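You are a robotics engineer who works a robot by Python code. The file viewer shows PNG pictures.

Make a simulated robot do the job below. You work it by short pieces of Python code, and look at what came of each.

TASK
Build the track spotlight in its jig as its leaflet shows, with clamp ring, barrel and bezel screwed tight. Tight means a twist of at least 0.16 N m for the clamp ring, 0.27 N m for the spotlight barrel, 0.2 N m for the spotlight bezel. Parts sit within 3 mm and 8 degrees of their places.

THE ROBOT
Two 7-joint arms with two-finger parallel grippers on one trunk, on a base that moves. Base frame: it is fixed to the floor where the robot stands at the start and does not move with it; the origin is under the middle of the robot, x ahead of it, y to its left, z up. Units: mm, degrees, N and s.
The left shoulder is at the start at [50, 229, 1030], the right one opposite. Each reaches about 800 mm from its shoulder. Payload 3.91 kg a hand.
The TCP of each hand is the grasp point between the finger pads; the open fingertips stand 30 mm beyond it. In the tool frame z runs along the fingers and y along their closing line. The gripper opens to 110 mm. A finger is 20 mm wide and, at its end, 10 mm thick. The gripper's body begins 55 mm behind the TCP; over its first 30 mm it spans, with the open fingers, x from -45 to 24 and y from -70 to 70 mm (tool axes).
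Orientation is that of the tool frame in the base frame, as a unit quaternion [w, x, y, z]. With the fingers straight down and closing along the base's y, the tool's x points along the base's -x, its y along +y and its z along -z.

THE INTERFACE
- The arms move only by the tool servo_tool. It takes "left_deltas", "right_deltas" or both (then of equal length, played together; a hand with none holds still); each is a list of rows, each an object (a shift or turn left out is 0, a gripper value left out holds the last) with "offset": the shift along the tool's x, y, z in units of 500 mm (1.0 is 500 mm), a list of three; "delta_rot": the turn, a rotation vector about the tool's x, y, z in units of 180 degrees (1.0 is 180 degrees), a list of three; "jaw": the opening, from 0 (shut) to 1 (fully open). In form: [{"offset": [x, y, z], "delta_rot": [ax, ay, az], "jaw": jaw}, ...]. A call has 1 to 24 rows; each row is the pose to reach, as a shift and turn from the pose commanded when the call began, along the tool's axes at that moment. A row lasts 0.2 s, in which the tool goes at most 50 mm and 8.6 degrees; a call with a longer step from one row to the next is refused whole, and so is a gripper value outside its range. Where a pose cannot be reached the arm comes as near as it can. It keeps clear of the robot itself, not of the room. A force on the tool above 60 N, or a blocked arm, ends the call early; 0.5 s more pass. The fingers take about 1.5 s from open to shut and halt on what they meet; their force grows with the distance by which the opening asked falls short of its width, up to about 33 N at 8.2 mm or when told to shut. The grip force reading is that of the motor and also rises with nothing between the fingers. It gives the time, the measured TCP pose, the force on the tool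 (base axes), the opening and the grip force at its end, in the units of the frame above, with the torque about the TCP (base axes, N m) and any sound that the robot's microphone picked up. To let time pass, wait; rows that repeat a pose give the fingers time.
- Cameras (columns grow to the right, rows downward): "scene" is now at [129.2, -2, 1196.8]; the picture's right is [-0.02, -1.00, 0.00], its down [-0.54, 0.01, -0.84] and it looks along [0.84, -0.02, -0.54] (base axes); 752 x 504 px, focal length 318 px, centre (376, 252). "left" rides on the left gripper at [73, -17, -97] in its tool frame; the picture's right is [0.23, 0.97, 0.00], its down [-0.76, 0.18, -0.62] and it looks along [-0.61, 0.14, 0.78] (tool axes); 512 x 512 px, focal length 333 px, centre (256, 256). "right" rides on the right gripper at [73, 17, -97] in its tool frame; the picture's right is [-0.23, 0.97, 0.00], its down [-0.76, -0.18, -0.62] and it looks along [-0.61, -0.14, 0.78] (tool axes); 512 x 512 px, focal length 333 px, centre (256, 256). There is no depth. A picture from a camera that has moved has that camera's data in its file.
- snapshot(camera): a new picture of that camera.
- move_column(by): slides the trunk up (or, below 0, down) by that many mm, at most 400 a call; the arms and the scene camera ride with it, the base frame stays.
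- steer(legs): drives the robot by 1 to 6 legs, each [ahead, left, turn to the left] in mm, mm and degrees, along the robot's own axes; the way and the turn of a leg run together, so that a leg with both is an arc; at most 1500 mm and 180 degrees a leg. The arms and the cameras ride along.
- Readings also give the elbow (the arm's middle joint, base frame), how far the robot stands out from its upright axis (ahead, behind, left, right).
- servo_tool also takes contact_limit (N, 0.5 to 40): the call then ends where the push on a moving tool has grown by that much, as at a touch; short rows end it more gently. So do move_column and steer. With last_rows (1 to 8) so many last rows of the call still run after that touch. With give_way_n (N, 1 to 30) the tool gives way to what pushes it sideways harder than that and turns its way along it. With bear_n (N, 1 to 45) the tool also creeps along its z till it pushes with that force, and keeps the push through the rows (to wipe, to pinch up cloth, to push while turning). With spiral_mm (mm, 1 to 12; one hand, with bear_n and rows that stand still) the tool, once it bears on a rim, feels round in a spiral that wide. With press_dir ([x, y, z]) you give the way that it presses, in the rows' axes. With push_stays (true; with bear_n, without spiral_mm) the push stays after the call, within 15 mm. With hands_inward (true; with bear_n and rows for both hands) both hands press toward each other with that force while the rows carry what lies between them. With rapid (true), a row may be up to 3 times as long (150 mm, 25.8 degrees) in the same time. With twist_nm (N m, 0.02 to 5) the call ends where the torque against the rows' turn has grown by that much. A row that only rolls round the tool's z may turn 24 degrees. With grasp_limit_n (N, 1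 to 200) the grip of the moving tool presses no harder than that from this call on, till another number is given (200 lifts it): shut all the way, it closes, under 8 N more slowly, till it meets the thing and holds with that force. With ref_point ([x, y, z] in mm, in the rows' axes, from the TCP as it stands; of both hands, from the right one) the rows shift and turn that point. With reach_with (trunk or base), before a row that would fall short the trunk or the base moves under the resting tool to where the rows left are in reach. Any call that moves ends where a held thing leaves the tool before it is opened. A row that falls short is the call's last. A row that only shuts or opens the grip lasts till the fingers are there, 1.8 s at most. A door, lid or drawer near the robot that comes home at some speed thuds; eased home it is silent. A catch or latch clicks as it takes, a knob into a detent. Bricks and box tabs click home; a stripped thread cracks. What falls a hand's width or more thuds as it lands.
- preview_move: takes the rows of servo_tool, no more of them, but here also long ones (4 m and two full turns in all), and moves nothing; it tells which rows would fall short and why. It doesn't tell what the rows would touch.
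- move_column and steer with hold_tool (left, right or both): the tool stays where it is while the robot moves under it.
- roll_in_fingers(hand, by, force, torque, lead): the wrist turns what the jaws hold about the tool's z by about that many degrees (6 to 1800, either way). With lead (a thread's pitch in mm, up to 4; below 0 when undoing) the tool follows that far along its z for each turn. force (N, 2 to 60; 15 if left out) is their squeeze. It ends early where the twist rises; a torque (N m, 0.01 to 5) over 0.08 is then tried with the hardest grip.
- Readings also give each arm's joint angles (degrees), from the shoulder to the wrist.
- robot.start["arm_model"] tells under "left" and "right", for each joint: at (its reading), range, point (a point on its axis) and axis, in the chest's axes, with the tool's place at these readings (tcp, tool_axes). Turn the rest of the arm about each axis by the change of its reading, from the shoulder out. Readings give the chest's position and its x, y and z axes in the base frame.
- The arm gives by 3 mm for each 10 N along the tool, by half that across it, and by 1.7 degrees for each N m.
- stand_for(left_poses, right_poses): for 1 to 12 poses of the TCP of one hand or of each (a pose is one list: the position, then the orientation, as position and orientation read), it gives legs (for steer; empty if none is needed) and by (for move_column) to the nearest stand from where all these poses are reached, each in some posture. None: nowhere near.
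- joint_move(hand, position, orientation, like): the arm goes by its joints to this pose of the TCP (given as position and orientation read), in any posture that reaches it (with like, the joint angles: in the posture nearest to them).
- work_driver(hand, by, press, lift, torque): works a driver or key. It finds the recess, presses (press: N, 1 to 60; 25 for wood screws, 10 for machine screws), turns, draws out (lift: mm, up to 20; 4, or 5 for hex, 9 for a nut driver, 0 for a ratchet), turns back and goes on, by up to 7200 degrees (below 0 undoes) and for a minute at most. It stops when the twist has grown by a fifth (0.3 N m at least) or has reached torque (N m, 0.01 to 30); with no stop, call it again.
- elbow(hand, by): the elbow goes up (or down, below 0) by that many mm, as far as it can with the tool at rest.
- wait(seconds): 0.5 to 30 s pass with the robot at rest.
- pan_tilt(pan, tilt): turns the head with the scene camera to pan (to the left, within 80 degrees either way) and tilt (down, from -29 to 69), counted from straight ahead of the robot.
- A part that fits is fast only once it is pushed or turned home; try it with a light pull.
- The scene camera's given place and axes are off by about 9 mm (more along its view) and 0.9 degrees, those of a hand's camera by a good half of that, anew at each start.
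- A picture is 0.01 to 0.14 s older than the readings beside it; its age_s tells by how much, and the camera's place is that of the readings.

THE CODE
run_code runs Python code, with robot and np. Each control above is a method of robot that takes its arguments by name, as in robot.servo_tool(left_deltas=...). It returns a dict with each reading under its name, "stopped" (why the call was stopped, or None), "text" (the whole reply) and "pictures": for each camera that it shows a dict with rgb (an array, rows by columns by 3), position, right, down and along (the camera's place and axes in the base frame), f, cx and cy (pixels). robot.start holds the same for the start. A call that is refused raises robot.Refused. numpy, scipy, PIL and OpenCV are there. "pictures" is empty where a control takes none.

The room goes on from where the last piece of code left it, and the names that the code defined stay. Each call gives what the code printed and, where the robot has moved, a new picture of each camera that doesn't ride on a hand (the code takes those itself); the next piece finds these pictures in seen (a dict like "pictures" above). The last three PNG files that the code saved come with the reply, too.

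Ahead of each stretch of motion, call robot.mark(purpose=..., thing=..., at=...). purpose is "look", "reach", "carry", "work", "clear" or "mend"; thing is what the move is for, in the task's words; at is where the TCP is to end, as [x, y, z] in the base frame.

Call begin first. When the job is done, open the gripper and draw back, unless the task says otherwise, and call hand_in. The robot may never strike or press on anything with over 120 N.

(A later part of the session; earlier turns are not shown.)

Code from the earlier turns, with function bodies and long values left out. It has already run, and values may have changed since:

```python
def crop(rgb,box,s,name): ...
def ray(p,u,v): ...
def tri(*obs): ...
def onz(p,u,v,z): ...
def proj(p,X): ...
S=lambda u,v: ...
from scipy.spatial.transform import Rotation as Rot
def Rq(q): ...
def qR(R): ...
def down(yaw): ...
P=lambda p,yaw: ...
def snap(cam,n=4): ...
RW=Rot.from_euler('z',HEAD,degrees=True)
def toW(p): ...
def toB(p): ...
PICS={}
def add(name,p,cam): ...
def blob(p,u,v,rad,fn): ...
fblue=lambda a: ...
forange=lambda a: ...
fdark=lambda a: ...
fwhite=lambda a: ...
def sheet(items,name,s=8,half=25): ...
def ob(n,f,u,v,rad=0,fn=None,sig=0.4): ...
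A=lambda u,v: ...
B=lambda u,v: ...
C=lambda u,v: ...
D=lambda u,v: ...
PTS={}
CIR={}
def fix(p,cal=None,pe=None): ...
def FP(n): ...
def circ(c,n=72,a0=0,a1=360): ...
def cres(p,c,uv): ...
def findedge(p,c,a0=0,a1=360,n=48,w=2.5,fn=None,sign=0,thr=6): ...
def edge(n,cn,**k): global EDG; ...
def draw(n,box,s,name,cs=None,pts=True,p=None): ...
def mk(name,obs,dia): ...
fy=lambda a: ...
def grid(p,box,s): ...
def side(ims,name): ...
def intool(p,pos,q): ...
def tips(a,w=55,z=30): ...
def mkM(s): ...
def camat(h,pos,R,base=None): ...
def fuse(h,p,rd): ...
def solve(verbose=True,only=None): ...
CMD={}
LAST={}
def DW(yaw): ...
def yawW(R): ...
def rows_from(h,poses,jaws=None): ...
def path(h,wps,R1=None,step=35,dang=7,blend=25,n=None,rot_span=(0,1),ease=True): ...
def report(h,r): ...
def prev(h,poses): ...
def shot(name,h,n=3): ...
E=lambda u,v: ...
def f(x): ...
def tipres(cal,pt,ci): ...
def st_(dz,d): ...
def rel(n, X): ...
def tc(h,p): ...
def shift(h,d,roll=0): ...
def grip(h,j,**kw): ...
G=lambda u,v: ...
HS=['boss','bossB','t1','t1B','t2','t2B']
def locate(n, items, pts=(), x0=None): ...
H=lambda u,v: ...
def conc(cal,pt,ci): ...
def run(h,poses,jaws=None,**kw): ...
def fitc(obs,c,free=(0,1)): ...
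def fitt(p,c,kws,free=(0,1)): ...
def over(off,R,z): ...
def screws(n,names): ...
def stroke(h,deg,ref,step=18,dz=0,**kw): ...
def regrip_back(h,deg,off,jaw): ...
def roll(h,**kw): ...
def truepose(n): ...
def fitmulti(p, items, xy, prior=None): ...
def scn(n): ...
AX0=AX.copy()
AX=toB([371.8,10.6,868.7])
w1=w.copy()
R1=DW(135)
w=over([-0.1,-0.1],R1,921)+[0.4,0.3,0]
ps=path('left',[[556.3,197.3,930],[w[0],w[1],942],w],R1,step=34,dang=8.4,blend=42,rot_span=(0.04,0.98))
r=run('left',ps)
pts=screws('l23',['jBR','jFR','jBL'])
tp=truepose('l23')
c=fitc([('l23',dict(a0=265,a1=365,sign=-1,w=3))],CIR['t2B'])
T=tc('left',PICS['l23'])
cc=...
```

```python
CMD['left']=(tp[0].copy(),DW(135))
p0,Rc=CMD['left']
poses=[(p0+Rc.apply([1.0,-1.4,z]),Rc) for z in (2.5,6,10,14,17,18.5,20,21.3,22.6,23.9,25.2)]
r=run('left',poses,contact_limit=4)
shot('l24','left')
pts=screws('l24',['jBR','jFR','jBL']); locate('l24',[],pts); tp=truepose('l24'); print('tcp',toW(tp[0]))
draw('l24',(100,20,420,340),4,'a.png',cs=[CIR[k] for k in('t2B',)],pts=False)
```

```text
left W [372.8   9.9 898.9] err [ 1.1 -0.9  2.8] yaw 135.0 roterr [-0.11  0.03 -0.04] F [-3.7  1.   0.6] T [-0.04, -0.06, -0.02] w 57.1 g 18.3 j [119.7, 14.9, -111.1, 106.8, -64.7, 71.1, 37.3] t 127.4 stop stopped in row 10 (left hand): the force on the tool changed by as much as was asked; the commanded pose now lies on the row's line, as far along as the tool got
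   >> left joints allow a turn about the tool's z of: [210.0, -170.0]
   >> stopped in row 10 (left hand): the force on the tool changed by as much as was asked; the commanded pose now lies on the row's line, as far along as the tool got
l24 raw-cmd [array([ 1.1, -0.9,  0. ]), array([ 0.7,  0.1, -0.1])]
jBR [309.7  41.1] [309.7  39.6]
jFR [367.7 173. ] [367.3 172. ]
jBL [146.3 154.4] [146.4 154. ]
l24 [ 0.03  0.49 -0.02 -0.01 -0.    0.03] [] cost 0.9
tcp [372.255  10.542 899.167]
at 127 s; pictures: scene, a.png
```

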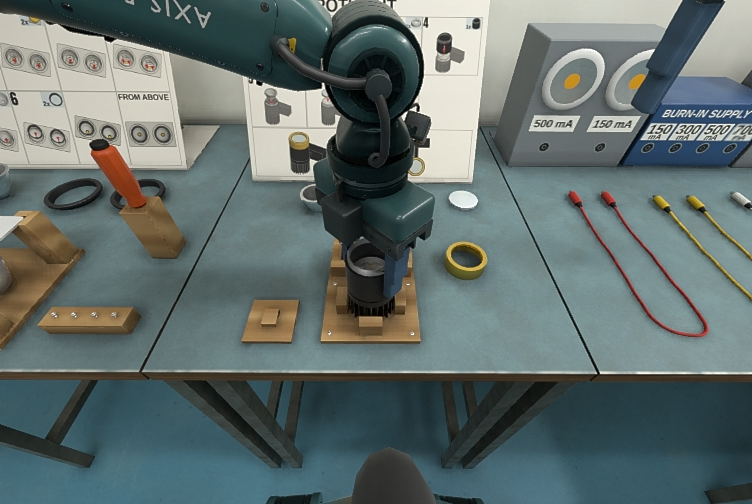

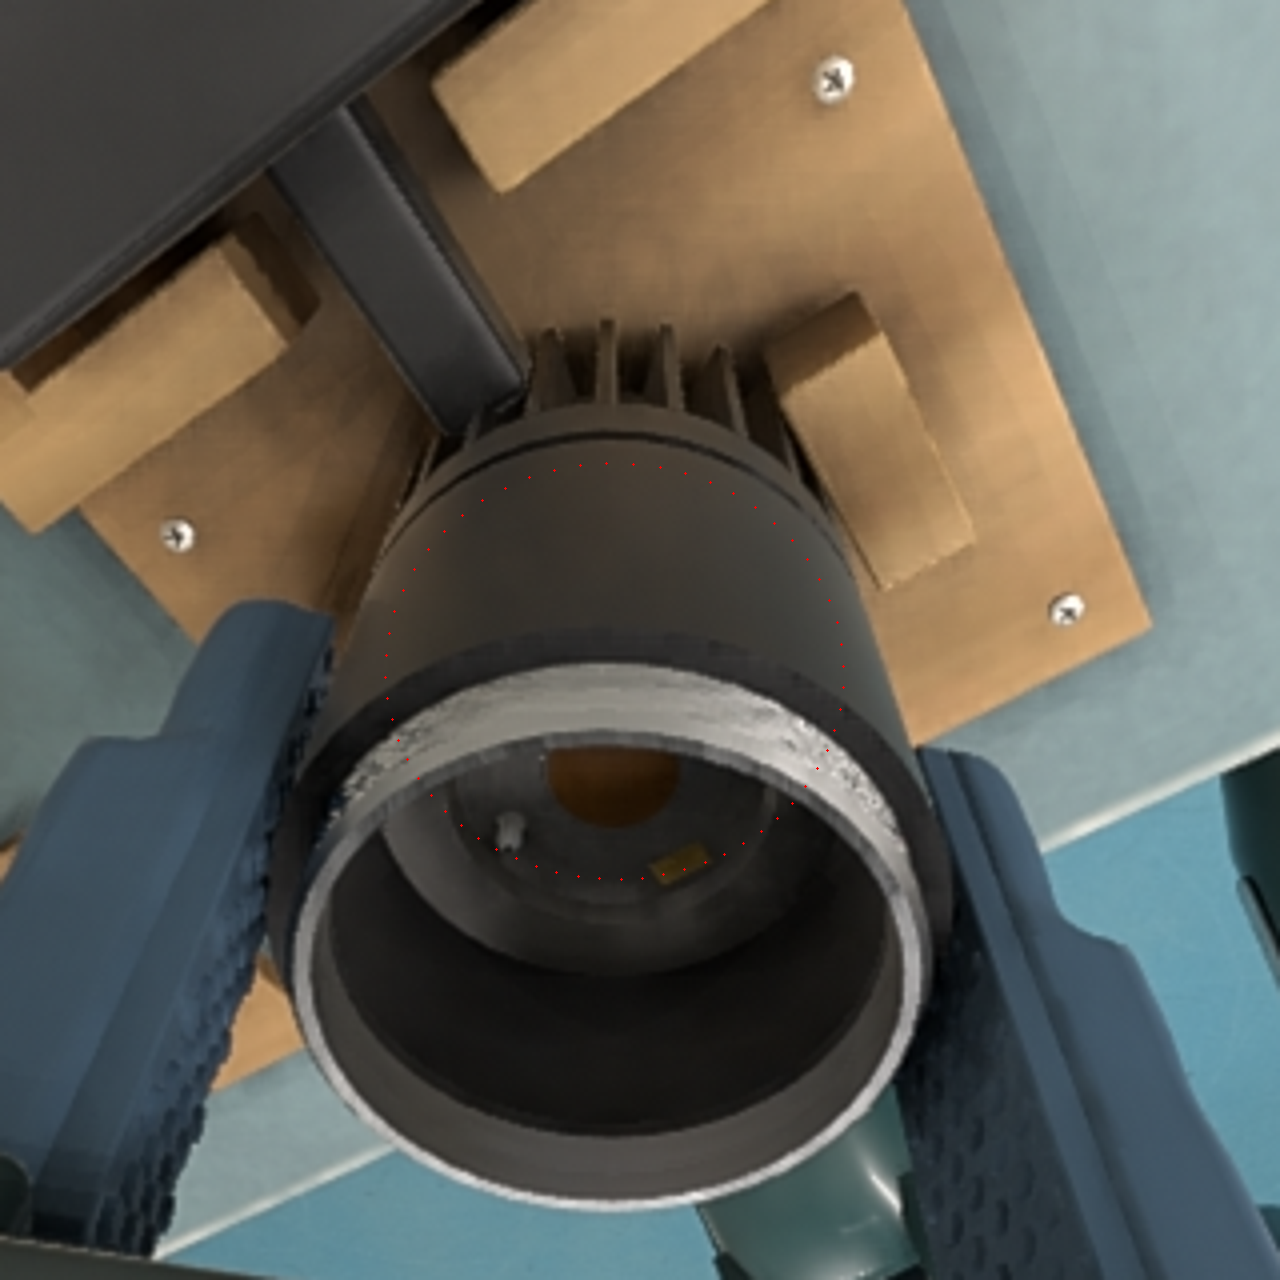

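```python
robot.mark(purpose='work',thing='spotlight barrel',at=[round(AX0[0],1),round(AX0[1],1),894.6])
CMD['left']=(tp[0].copy(),DW(135))
def strk(h,deg,dW=(0,0),step=20,dz=0,preview=False,**kw):
    p0,R0_=CMD[h]; off=R0_.inv().apply(RW.apply([dW[0],dW[1],0])); s=np.sign(deg)
    a=[s*min(7,abs(deg),step)]; n=int(np.ceil((abs(deg)-abs(a[0]))/step))
    a+=list(a[0]+(deg-a[0])*np.arange(1,n+1)/max(n,1))
    rows=[{'delta_rot':[0,0,x/180],'offset':((off+[0,0,dz*x/deg])/500).tolist()} for x in a]
    if preview: print(robot.preview_move(**{h+'_deltas':rows})['text']); return
    r=robot.servo_tool(**{h+'_deltas':rows},**kw); LAST['r']=r
    R=DW(yawW(Rq(r[h+'_orientation']))) if r['stopped'] else R0_*Rot.from_euler('z',deg,degrees=True)
    p=p0+R0_.apply(off+[0,0,dz])
    if r['stopped'] or 'bear_n' in kw: p[2]=r[h+'_position'][2]
    CMD[h]=(p,R); report(h,r); return r
strk('left',200,(-1.5,0.3),preview=True)
r=strk('left',200,(-1.5,0.3),bear_n=4,twist_nm=0.14)
def look(n,h='left',zr=None):
    shot(n,h); pts=[]
    for a in('jFL','jFR','jBL','jBR'):
        uv=proj(FP(n),PTS[a])
        if 10<uv[0]<500 and 10<uv[1]<290:
            q=np.array(blob(PICS[n],*uv,8,fwhite)); px=PICS[n]['rgb'][int(q[1])-2:int(q[1])+3,int(q[0])-2:int(q[0])+3].reshape(-1,3).astype(float)
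            ring_=PICS[n]['rgb'][[int(q[1])-7,int(q[1])+7,int(q[1]),int(q[1])],[int(q[0]),int(q[0]),int(q[0])-7,int(q[0])+7]].astype(float)
            if np.linalg.norm(q-uv)<4.5 and (ring_[:,0]-ring_[:,2]>15).sum()>=4 and px[:,2].max()>150: pts.append((a,q))
    print([a for a,_ in pts]); locate(n,[],pts); tp=truepose(n); print('tcp',toW(tp[0]).round(2)); return tp
tp=look('l25')
T=tc('left',PICS['l25'])
c=fitt(T,[0,0,-7.9,23.72],[dict(a0=110,a1=290,fn=fy,sign=1,w=3,n=90)],free=(1,2)); print('barrel top z',tp[0][2]-c[2])
draw('l25',(100,20,420,340),4,'a.png',cs=[],pts=False)
```

```text
every row is in reach
left W [371.7  12.2 897.7] err [1.  1.4 0. ] yaw -65.1 roterr [ 0.    0.   -0.09] F [-0.3  0.2  4.4] T [0.05, -0.03, 0.02] w 57.1 g 19.0 j [100.4, 18.6, -90.9, 107.1, -79.8, 89.5, -156.7] t 130.1 stop None
   >> left joints allow a turn about the tool's z of: [10.0, -360.0]
l25 raw-cmd [array([1. , 1.4, 0. ]), array([ 2. ,  0.2, -0.3])]
['jFL', 'jFR', 'jBL']
l25 [-0.71  0.64 -0.31 -0.01  0.01 -0.02] [] cost 0.4
tcp [371.89  10.94 898.21]
fit in tool [ 0.   -0.11 -8.06] dia 47.44 n [89] rms 0.13
barrel top z 906.2665255976655
at 130 s; pictures: scene, a.png
```

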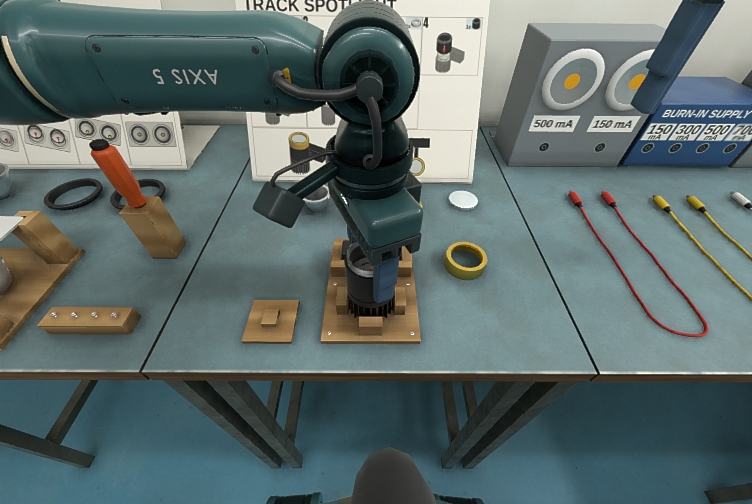

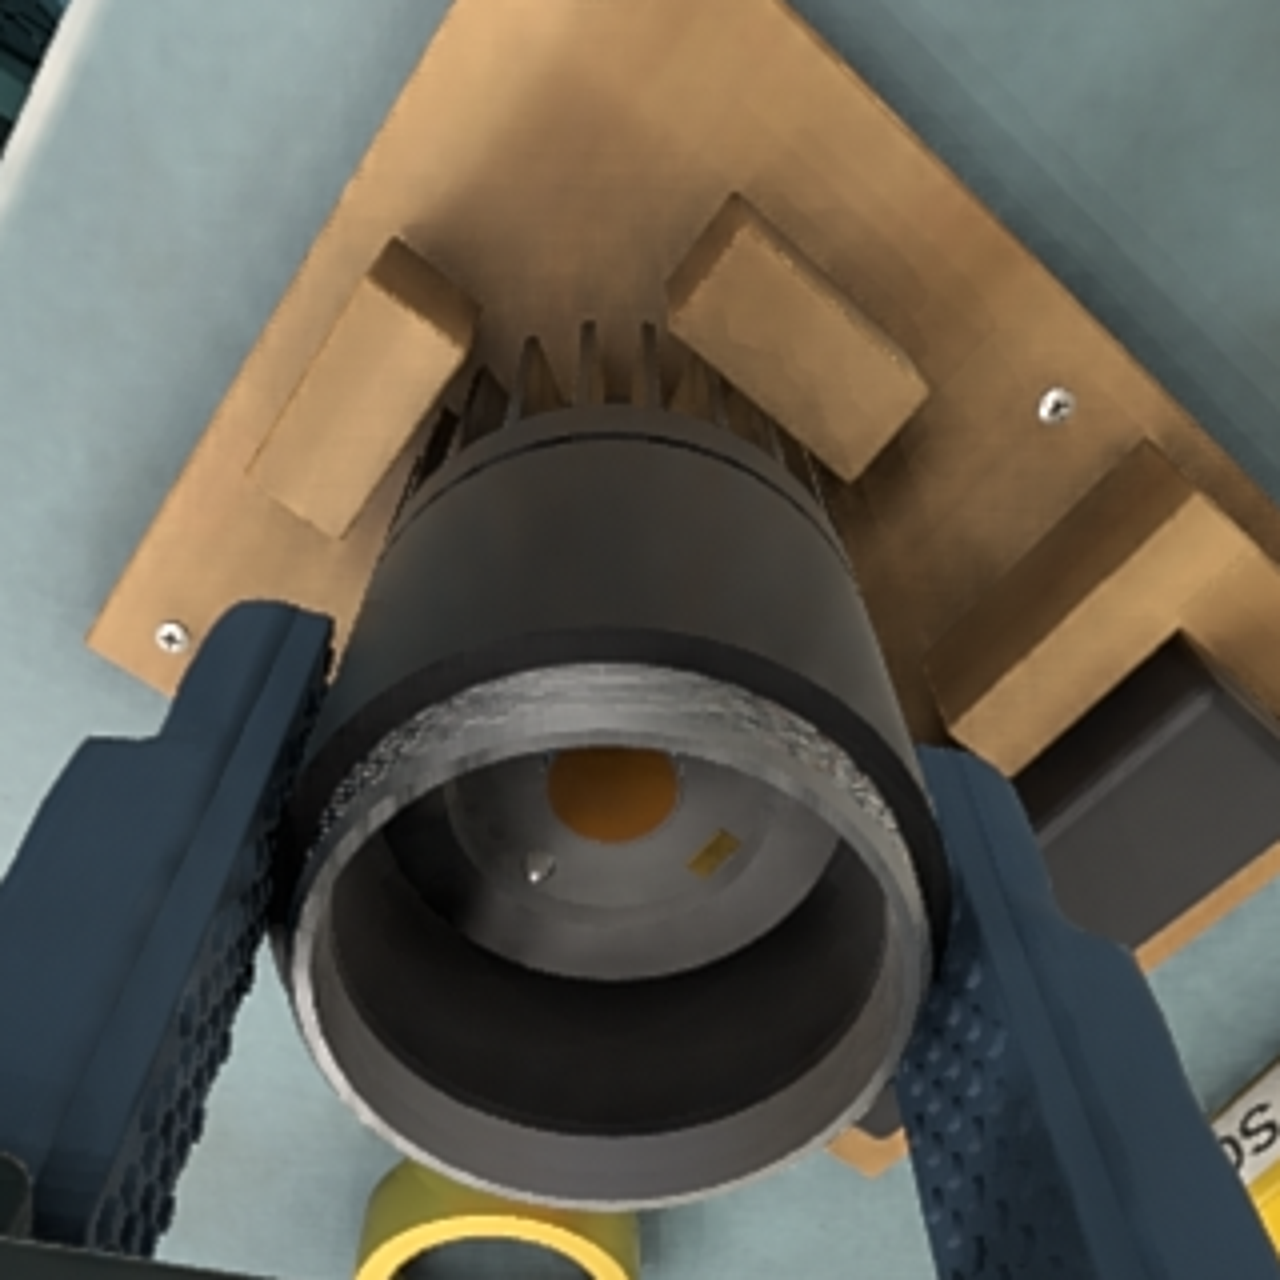

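```python
def cycle(h,back,deg,jaw,dz,gl=9,tw=0.13,dW=(0,0),up=0):
    grip(h,jaw)
    strk(h,-back,dW,step=23.5,dz=-up)
    grip(h,0.0,grasp_limit_n=gl)
    return strk(h,deg,step=20,dz=dz,twist_nm=tw)
def bartop(n):
    tp=look(n); T=tc('left',PICS[n])
    c=fitt(T,[0,0,tp[0][2]-BT[0],23.72],[dict(a0=110,a1=290,fn=fy,sign=1,w=4,n=90)],free=(1,2)); BT[0]=tp[0][2]-c[2]; print('barrel top z',BT[0]); return tp
BT=[906.3]
strk('left',-280,preview=True,step=23.5)
r=cycle('left',280,280,0.61,0.95,dW=(-0.7,0),up=1.2)
tp=bartop('l26')
draw('l26',(100,20,420,340),4,'a.png',cs=[],pts=False)
```

```text
every row is in reach
left W [371.7  12.3 897.7] err [0.9 1.5 0. ] yaw -65.3 roterr [ 0.    0.   -0.26] F [-0.7  0.2  0.4] T [0.0, -0.01, -0.02] w 67.1 g 0.1 j [100.4, 18.6, -90.9, 107.1, -79.8, 89.5, -156.8] t 131.1 stop None
   >> left joints allow a turn about the tool's z of: [10.0, -360.0]
left W [372.   12.8 897.6] err [ 1.9  1.9 -1.3] yaw -144.7 roterr [-0.05  0.1   0.31] F [ 0.3 -0.2  0.8] T [0.01, 0.01, -0.03] w 67.1 g 0.0 j [122.3, 14.0, -114.0, 107.0, -62.3, 68.4, 116.2] t 134.2 stop None
   >> left joints allow a turn about the tool's z of: [290.0, -90.0]
left W [371.9  12.5 897.6] err [ 1.9  1.7 -1.3] yaw -144.9 roterr [-0.16  0.31  0.09] F [-0.8  0.5  0.4] T [0.0, -0.01, 0.03] w 57.6 g 8.4 j [122.2, 14.0, -113.9, 107.0, -62.3, 68.5, 116.0] t 135.3 stop None
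   >> left joints allow a turn about the tool's z of: [290.0, -90.0]
left W [372.   12.2 897. ] err [ 1.9  1.4 -1. ] yaw -64.9 roterr [0.   0.   0.07] F [-0.2  1.3  2.7] T [0.03, 0.04, 0.05] w 57.6 g 9.1 j [99.8, 18.7, -90.6, 107.3, -80.4, 89.7, -156.3] t 138.9 stop None
   >> left joints allow a turn about the tool's z of: [10.0, -360.0]
l26 raw-cmd [array([ 1.9,  1.4, -1. ]), array([ 2.5,  1.3, -1.2])]
['jFL', 'jFR', 'jBL']
l26 [-1.16  0.12 -0.39  0.   -0.01 -0.01] [] cost 0.4
tcp [371.24  11.54 897.27]
fit in tool [ 0.   -0.13 -8.37] dia 47.44 n [90] rms 0.12
barrel top z 905.6359469262331
at 139 s; pictures: scene, a.png
```

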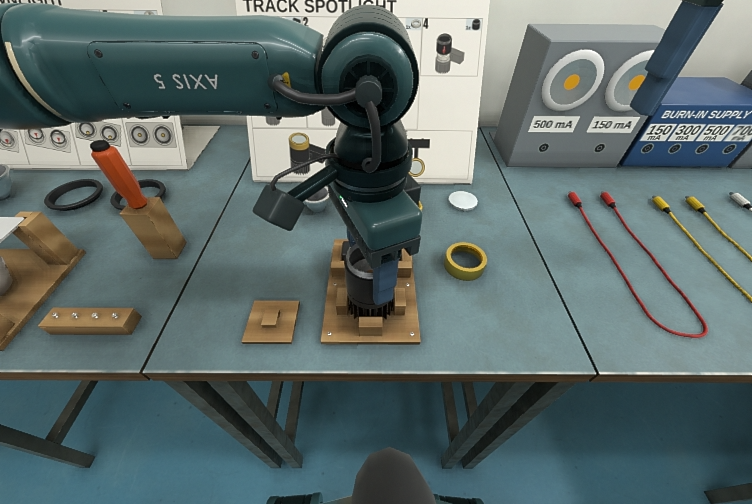

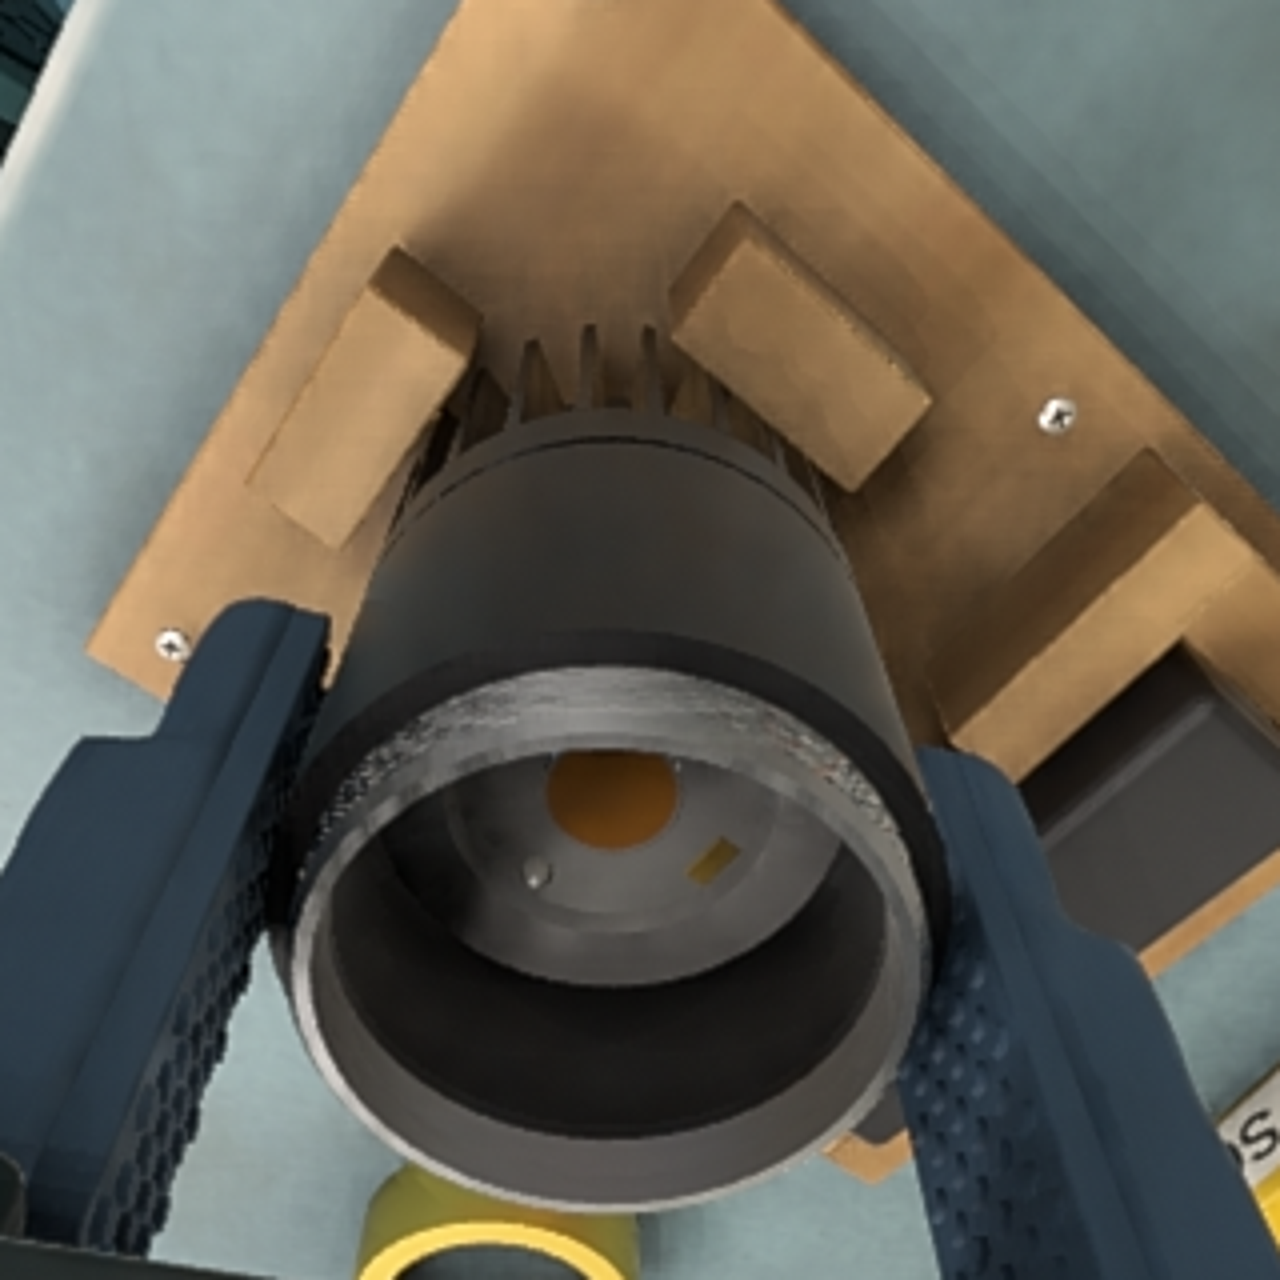

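```python
for i in range(2):
    r=cycle('left',280,280,0.61,0.72,dW=(0,-0.4) if i==0 else (0,0),up=0.4 if i==0 else 0)
    if r['stopped']: break
tp=bartop('l27')
draw('l27',(140,80,380,340),4.5,'a.png',cs=[],pts=False)
```

```text
left W [370.1  11.4 896.5] err [ 0.   0.6 -1.5] yaw -65.3 roterr [ 0.    0.   -0.26] F [ 0.6  0.2 -0.1] T [-0.02, -0.01, 0.01] w 66.6 g 0.1 j [99.7, 18.7, -90.7, 107.4, -80.5, 89.6, -156.5] t 139.4 stop None
   >> left joints allow a turn about the tool's z of: [10.0, -360.0]
left W [371.5  12.  896.5] err [ 1.5  1.5 -1.9] yaw -144.9 roterr [-0.05  0.1   0.09] F [0.4 0.  1.8] T [-0.02, -0.01, -0.04] w 66.6 g 0.2 j [121.5, 14.1, -113.3, 107.0, -63.2, 68.9, 116.6] t 142.6 stop None
   >> left joints allow a turn about the tool's z of: [290.0, -90.0]
left W [371.2  12.2 896.6] err [ 1.2  1.7 -1.7] yaw -144.9 roterr [-0.05  0.1   0.09] F [-1.  -0.2 -0.7] T [-0.03, -0.01, 0.04] w 57.6 g 9.1 j [121.5, 14.1, -113.3, 107.1, -63.2, 68.9, 116.8] t 143.7 stop None
   >> left joints allow a turn about the tool's z of: [290.0, -90.0]
left W [370.7  11.1 896. ] err [ 0.7  0.7 -1.6] yaw -64.7 roterr [0.   0.   0.31] F [ 0.2  0.5 -0.2] T [-0.02, -0.06, 0.03] w 57.6 g 8.9 j [98.7, 18.7, -89.7, 107.4, -81.2, 90.4, -156.0] t 147.2 stop None
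   >> left joints allow a turn about the tool's z of: [10.0, -360.0]
left W [370.8  10.6 896.4] err [ 0.8  0.2 -1.2] yaw -64.7 roterr [0.   0.   0.31] F [-0.   0.1  1.1] T [-0.01, -0.01, -0.01] w 67.8 g 0.1 j [98.8, 18.6, -89.7, 107.3, -81.2, 90.4, -156.0] t 147.8 stop None
   >> left joints allow a turn about the tool's z of: [10.0, -360.0]
left W [371.6  10.9 897.1] err [ 1.5  0.5 -0.5] yaw -144.5 roterr [-0.1  -0.05  0.54] F [0.2 0.2 0.3] T [-0.01, -0.01, 0.0] w 67.8 g 0.1 j [121.2, 14.2, -113.0, 107.1, -63.6, 69.1, 117.2] t 150.8 stop None
   >> left joints allow a turn about the tool's z of: [290.0, -90.0]
left W [371.3  11.  897.1] err [ 1.3  0.6 -0.5] yaw -144.9 roterr [-0.1  -0.05  0.09] F [ 0.  -0.7 -0.9] T [-0.03, -0.04, -0.05] w 57.2 g 6.5 j [121.1, 14.2, -113.0, 107.1, -63.6, 69.2, 116.9] t 151.7 stop None
   >> left joints allow a turn about the tool's z of: [290.0, -90.0]
left W [371.7  11.2 895. ] err [ 1.6  0.7 -1.9] yaw -65.0 roterr [-0.11  0.04 -0.01] F [1.  0.4 0.7] T [0.01, 0.04, 0.07] w 57.2 g 6.7 j [99.1, 18.7, -89.7, 107.3, -80.8, 90.5, -156.3] t 155.1 stop None
   >> left joints allow a turn about the tool's z of: [10.0, -360.0]
l27 raw-cmd [array([ 1.6,  0.7, -1.9]), array([ 1.9,  1.5, -0.9])]
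['jFL', 'jFR', 'jBL']
l27 [-0.29  0.36 -0.18 -0.    0.01 -0.02] [] cost 0.1
tcp [371.71  11.23 895.87]
fit in tool [ 0.   -0.1  -7.89] dia 47.44 n [88] rms 0.11
barrel top z 903.7657827292443
at 155 s; pictures: scene, a.png
```

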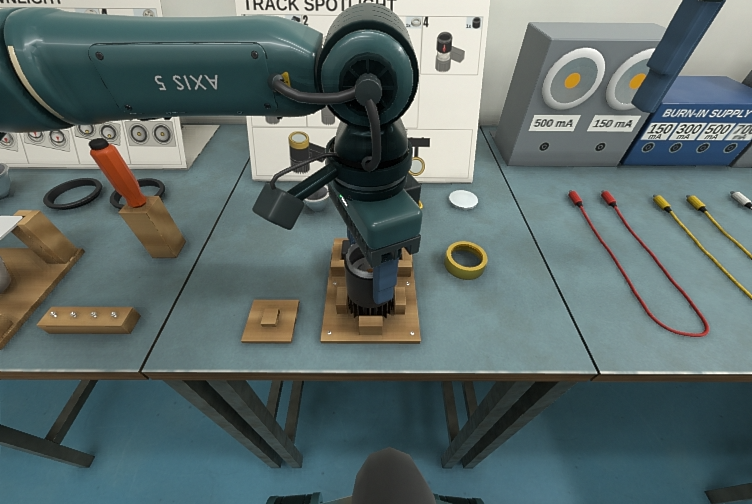

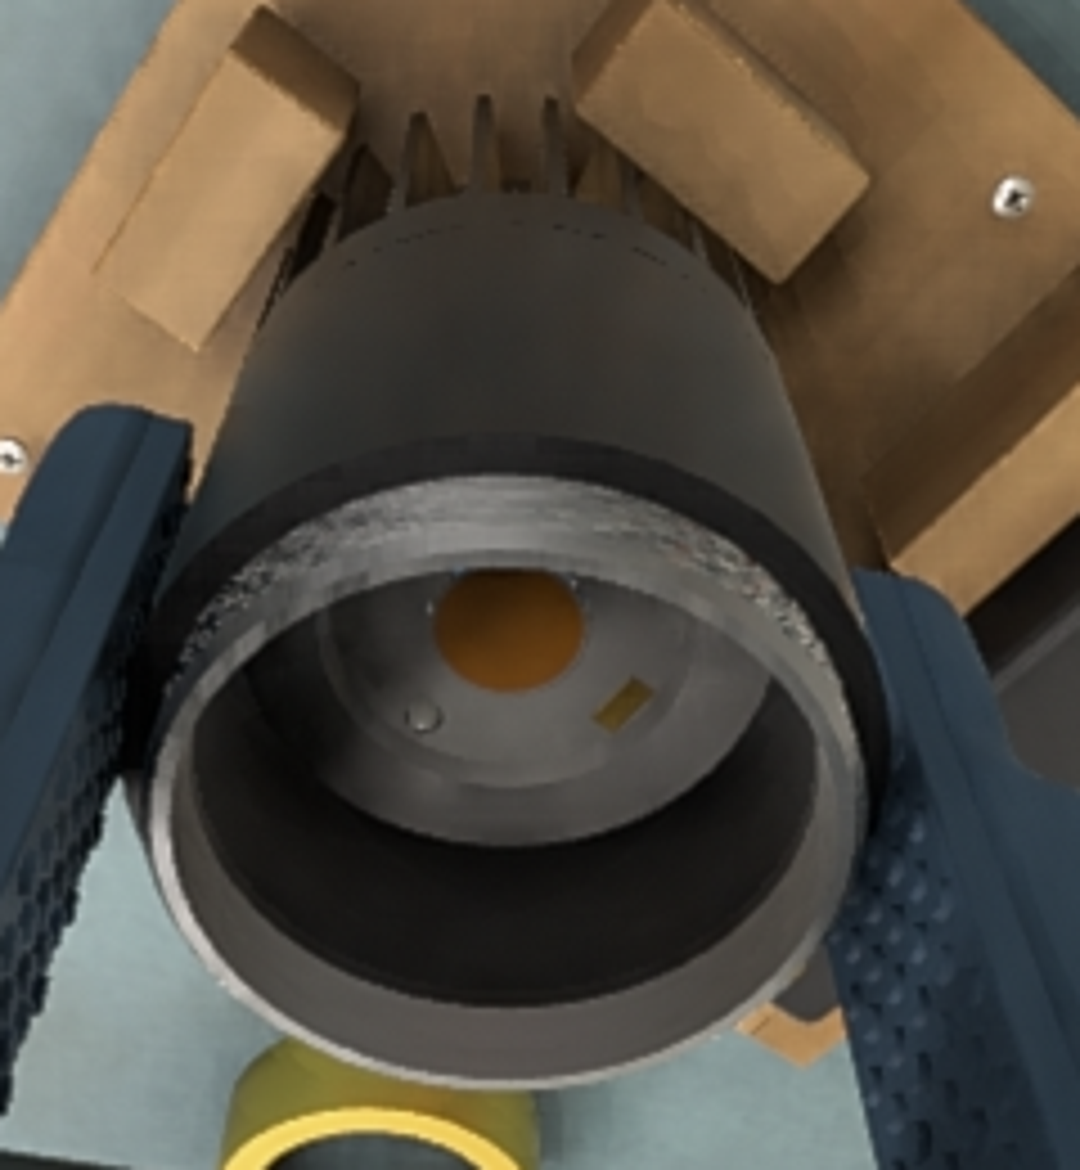

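```python
r=grip('left',0.61); strk('left',-280,step=23.5); r=grip('left',0.0,grasp_limit_n=7)
r=strk('left',235,step=10,dz=0.65,twist_nm=0.13)
tp=bartop('l28')
draw('l28',(140,80,380,340),4.5,'a.png',cs=[],pts=False)
```

```text
left W [371.7  11.2 895. ] err [ 1.6  0.7 -1.9] yaw -65.0 roterr [-0.11  0.04 -0.01] F [ 0.3 -0.1 -0.9] T [0.03, 0.01, -0.01] w 67.4 g 0.0 j [99.1, 18.7, -89.7, 107.3, -80.8, 90.5, -156.3] t 155.7 stop None
   >> left joints allow a turn about the tool's z of: [10.0, -360.0]
left W [372.5  11.3 894.7] err [ 2.4  0.9 -2.2] yaw -144.7 roterr [-0.05 -0.15  0.31] F [ 0.  -0.4  0.6] T [-0.01, -0.03, -0.03] w 67.4 g 0.0 j [120.6, 14.5, -112.3, 107.3, -64.3, 69.8, 117.5] t 158.8 stop None
   >> left joints allow a turn about the tool's z of: [290.0, -90.0]
left W [372.4  11.6 894.8] err [ 2.3  1.2 -2.1] yaw -144.7 roterr [-0.05 -0.15  0.31] F [ 0.3  0.5 -1.3] T [-0.05, 0.03, 0.04] w 58.0 g 4.4 j [120.6, 14.6, -112.3, 107.3, -64.3, 69.8, 117.6] t 159.9 stop None
   >> left joints allow a turn about the tool's z of: [290.0, -90.0]
left W [372.   11.4 895.2] err [2. 1. 0.] yaw -165.7 roterr [ 0.03 -0.11 -0.  ] F [-0.8 -2.1  0. ] T [-0.01, 0.02, -0.11] w 58.0 g 5.3 j [117.9, 15.6, -109.3, 107.4, -66.9, 72.6, 98.0] t 161.1 stop stopped in row 4 (left hand): the torque grew by the amount asked; the commanded pose is now the measured one
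   >> left joints allow a turn about the tool's z of: [270.0, -110.0]
   >> stopped in row 4 (left hand): the torque grew by the amount asked; the commanded pose is now the measured one
l28 raw-cmd [array([2., 1., 0.]), array([0.2, 1. , 1.8])]
['jBL', 'jBR']
l28 [ 0.53  0.17  0.51 -0.    0.01 -0.  ] [] cost 0.1
tcp [371.02  10.74 895.79]
fit in tool [ 0.   -0.01 -6.93] dia 47.44 n [81] rms 0.24
barrel top z 902.7161041598465
at 161 s; pictures: scene, a.png
```

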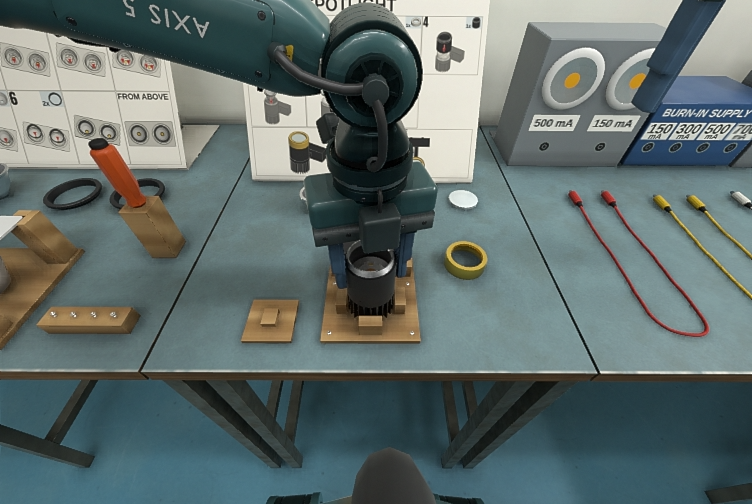

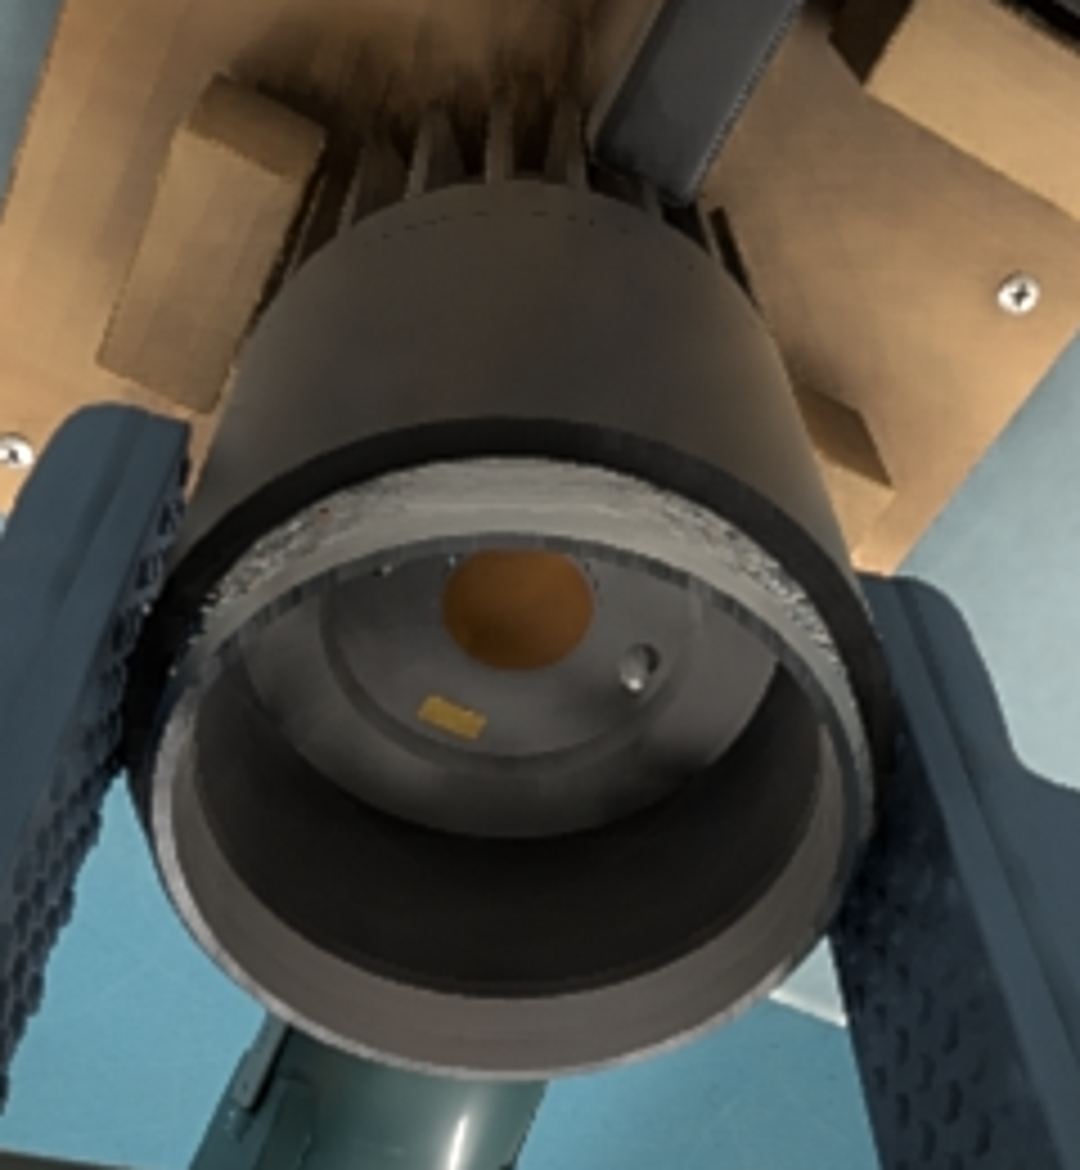

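```python
CMD['left']=(tp[0].copy(),CMD['left'][1])
r=grip('left',0.0,grasp_limit_n=33)
T0=r['left_wrist_torque'][2]
r=strk('left',24,step=1.0,twist_nm=round(0.36-min(T0,0.0),3) if T0<0.05 else round(0.36-T0,3))
tp=bartop('l29')
draw('l29',(140,80,380,340),4.5,'a.png',cs=[],pts=False)
```

```text
left W [372.   11.4 895.1] err [ 1.   0.7 -0.7] yaw -165.7 roterr [ 0.03 -0.11 -0.  ] F [-0.1  0.5  0.5] T [-0.01, 0.01, 0.0] w 57.4 g 31.4 j [117.8, 15.6, -109.2, 107.4, -66.8, 72.6, 98.0] t 161.8 stop None
   >> left joints allow a turn about the tool's z of: [270.0, -110.0]
left W [371.5  12.  895.6] err [0.5 1.3 0. ] yaw -176.5 roterr [-0.07 -0.25 -0.  ] F [-0.5  0.5 -0.1] T [-0.03, -0.01, 0.08] w 57.4 g 31.5 j [116.6, 16.1, -107.9, 107.5, -68.0, 73.8, 87.7] t 167.7 stop stopped in row 12 (left hand): the torque grew by the amount asked; the commanded pose is now the measured one
   >> left joints allow a turn about the tool's z of: [260.0, -120.0]
   >> stopped in row 12 (left hand): the torque grew by the amount asked; the commanded pose is now the measured one
l29 raw-cmd [array([0.5, 1.3, 0. ]), array([ 0.2,  1.2, -0.2])]
['jBL', 'jBR']
l29 [ 0.16  0.93  0.17 -0.01 -0.    0.01] [] cost 0.2
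tcp [370.58  11.58 895.96]
fit in tool [ 0.    0.01 -6.92] dia 47.44 n [81] rms 0.75
barrel top z 902.8802051229342
at 168 s; pictures: scene, a.png
```

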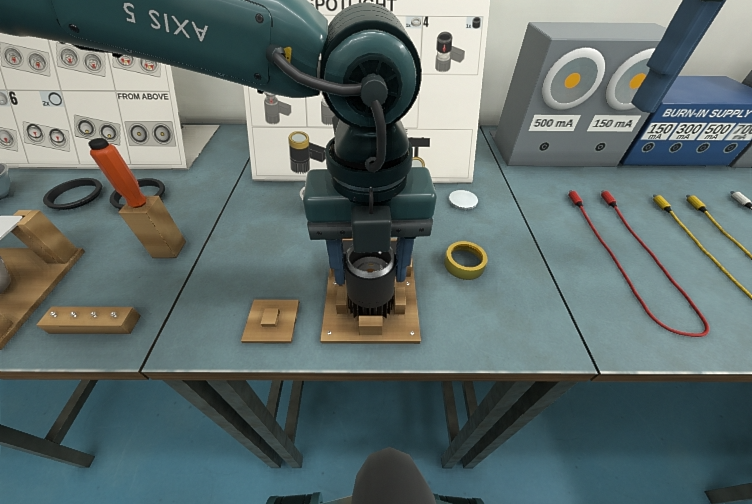

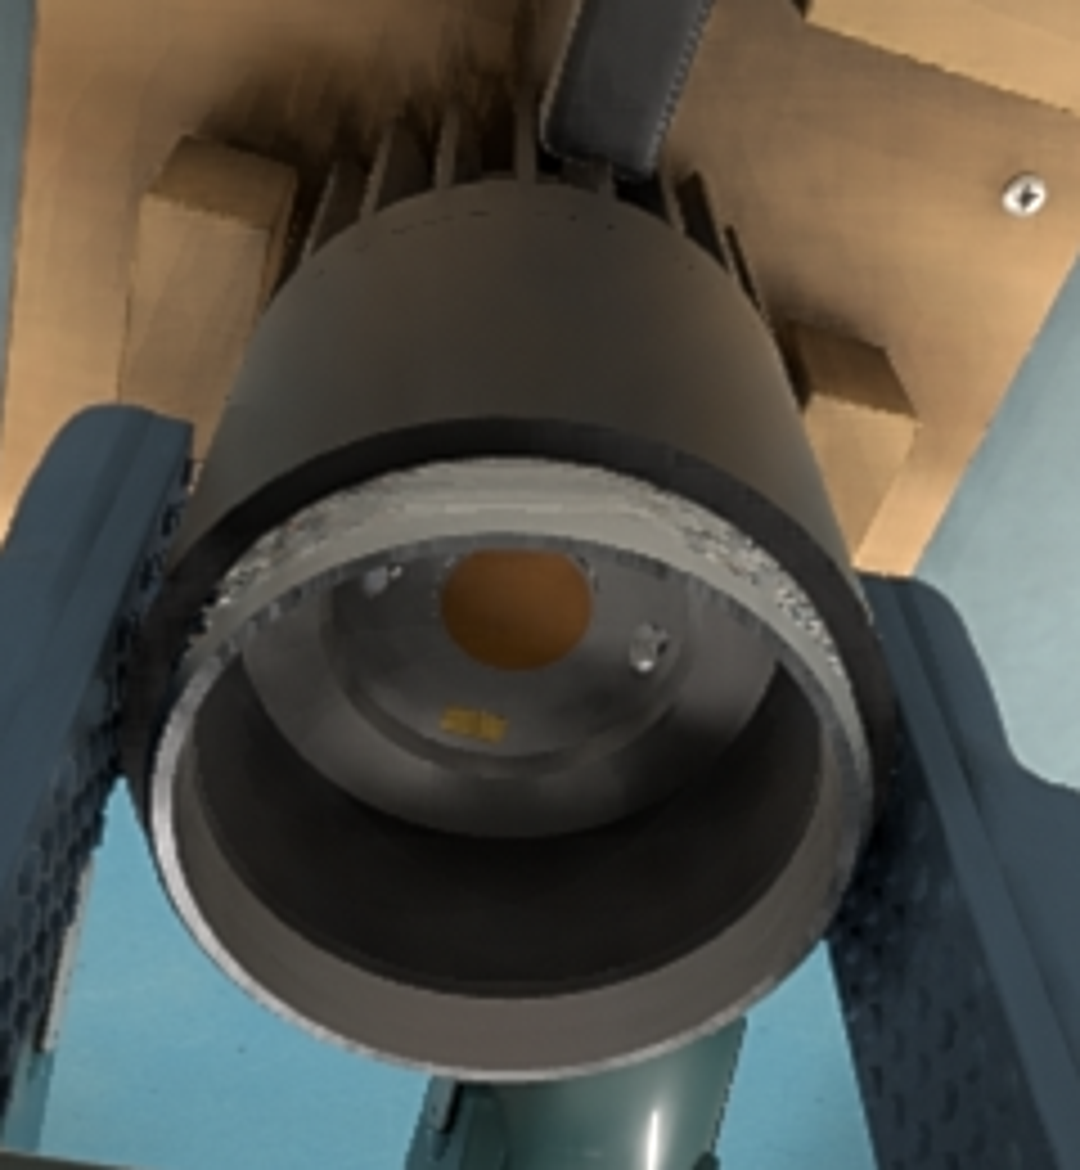

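```python
print('leaflet upper corner',toW(tri((FP('s0'),414.7,108.3),(FP('s2'),241.4,12.6))[0]))
CMD['left']=(tp[0].copy(),DW(183.5))
robot.mark(purpose='clear',thing='spotlight barrel',at=[round(AX0[0],1),round(AX0[1],1),950.0])
r=grip('left',0.64)
robot.mark(purpose='reach',thing='reflector',at=toB([575.4,107.7,862]).round(1).tolist())
w0=toW(tp[0])
ps=path('left',[[w0[0],w0[1],968],[575.4,107.7,945],[575.4,107.7,888]],DW(80),step=36,dang=8.4,blend=32,rot_span=(0.04,0.96))
print(len(ps),[toW(p).round(0).tolist() for p,_ in ps[:6]]); prev('left',ps)
```

```text
leaflet upper corner [ 795.867  234.585 1038.711]
left W [371.5  12.  895.6] err [ 0.9  0.5 -0.4] yaw -176.5 roterr [-0.07 -0.25 -0.03] F [ 0.1 -0.1  0.4] T [0.0, 0.02, 0.0] w 70.2 g 0.1 j [116.6, 16.1, -107.9, 107.5, -68.0, 73.8, 87.7] t 168.3 stop None
   >> left joints allow a turn about the tool's z of: [260.0, -120.0]
18 [[371.0, 12.0, 907.0], [371.0, 12.0, 920.0], [371.0, 12.0, 936.0], [374.0, 13.0, 953.0], [388.0, 20.0, 964.0], [407.0, 29.0, 964.0]]
every row is in reach
at 168 s; pictures: scene
```

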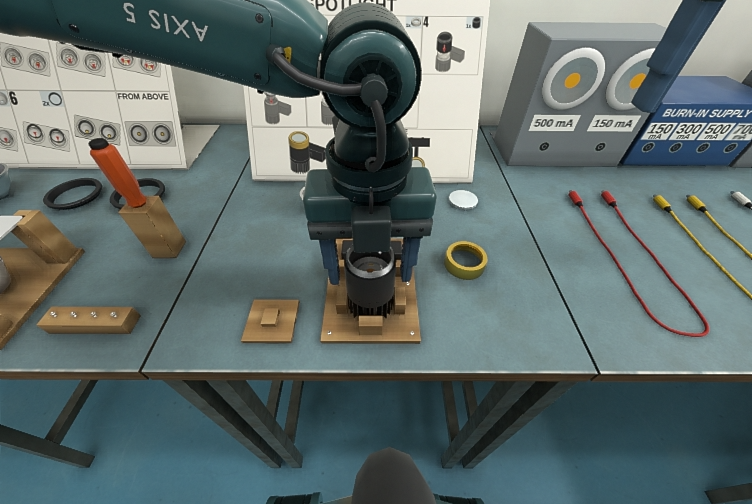

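```python
r=run('left',ps,[0.64]*5+list(np.linspace(0.64,0.6,len(ps)-5))); print(toW(r['left_elbow']))
shot('l30','left'); add('s6',snap('scene'),'scene')
cs=[CIR['reflO'],CIR['reflI']]
draw('l30',(140,80,380,320),5,'a.png',cs=cs,pts=False)
crop(PICS['s6']['rgb'],(315,215,430,345),8,'b.png')
```

```text
left W [574.8 107.6 888.2] err [-0.6 -0.1  0.2] yaw 79.9 roterr [ 0.04 -0.48 -0.1 ] F [ 0.2 -0.5  0.3] T [-0.02, -0.01, -0.01] w 66.1 g 0.0 j [99.5, 17.6, -98.6, 63.1, -79.7, 88.8, -55.3] t 172.5 stop None
   >> left joints allow a turn about the tool's z of: [110.0, -230.0]
[ 348.668  305.679 1077.7  ]
l30 raw-cmd [array([-0.6, -0.1,  0.2]), array([-0.9,  0.4, -0.7])]
at 173 s; pictures: scene, a.png, b.png
```

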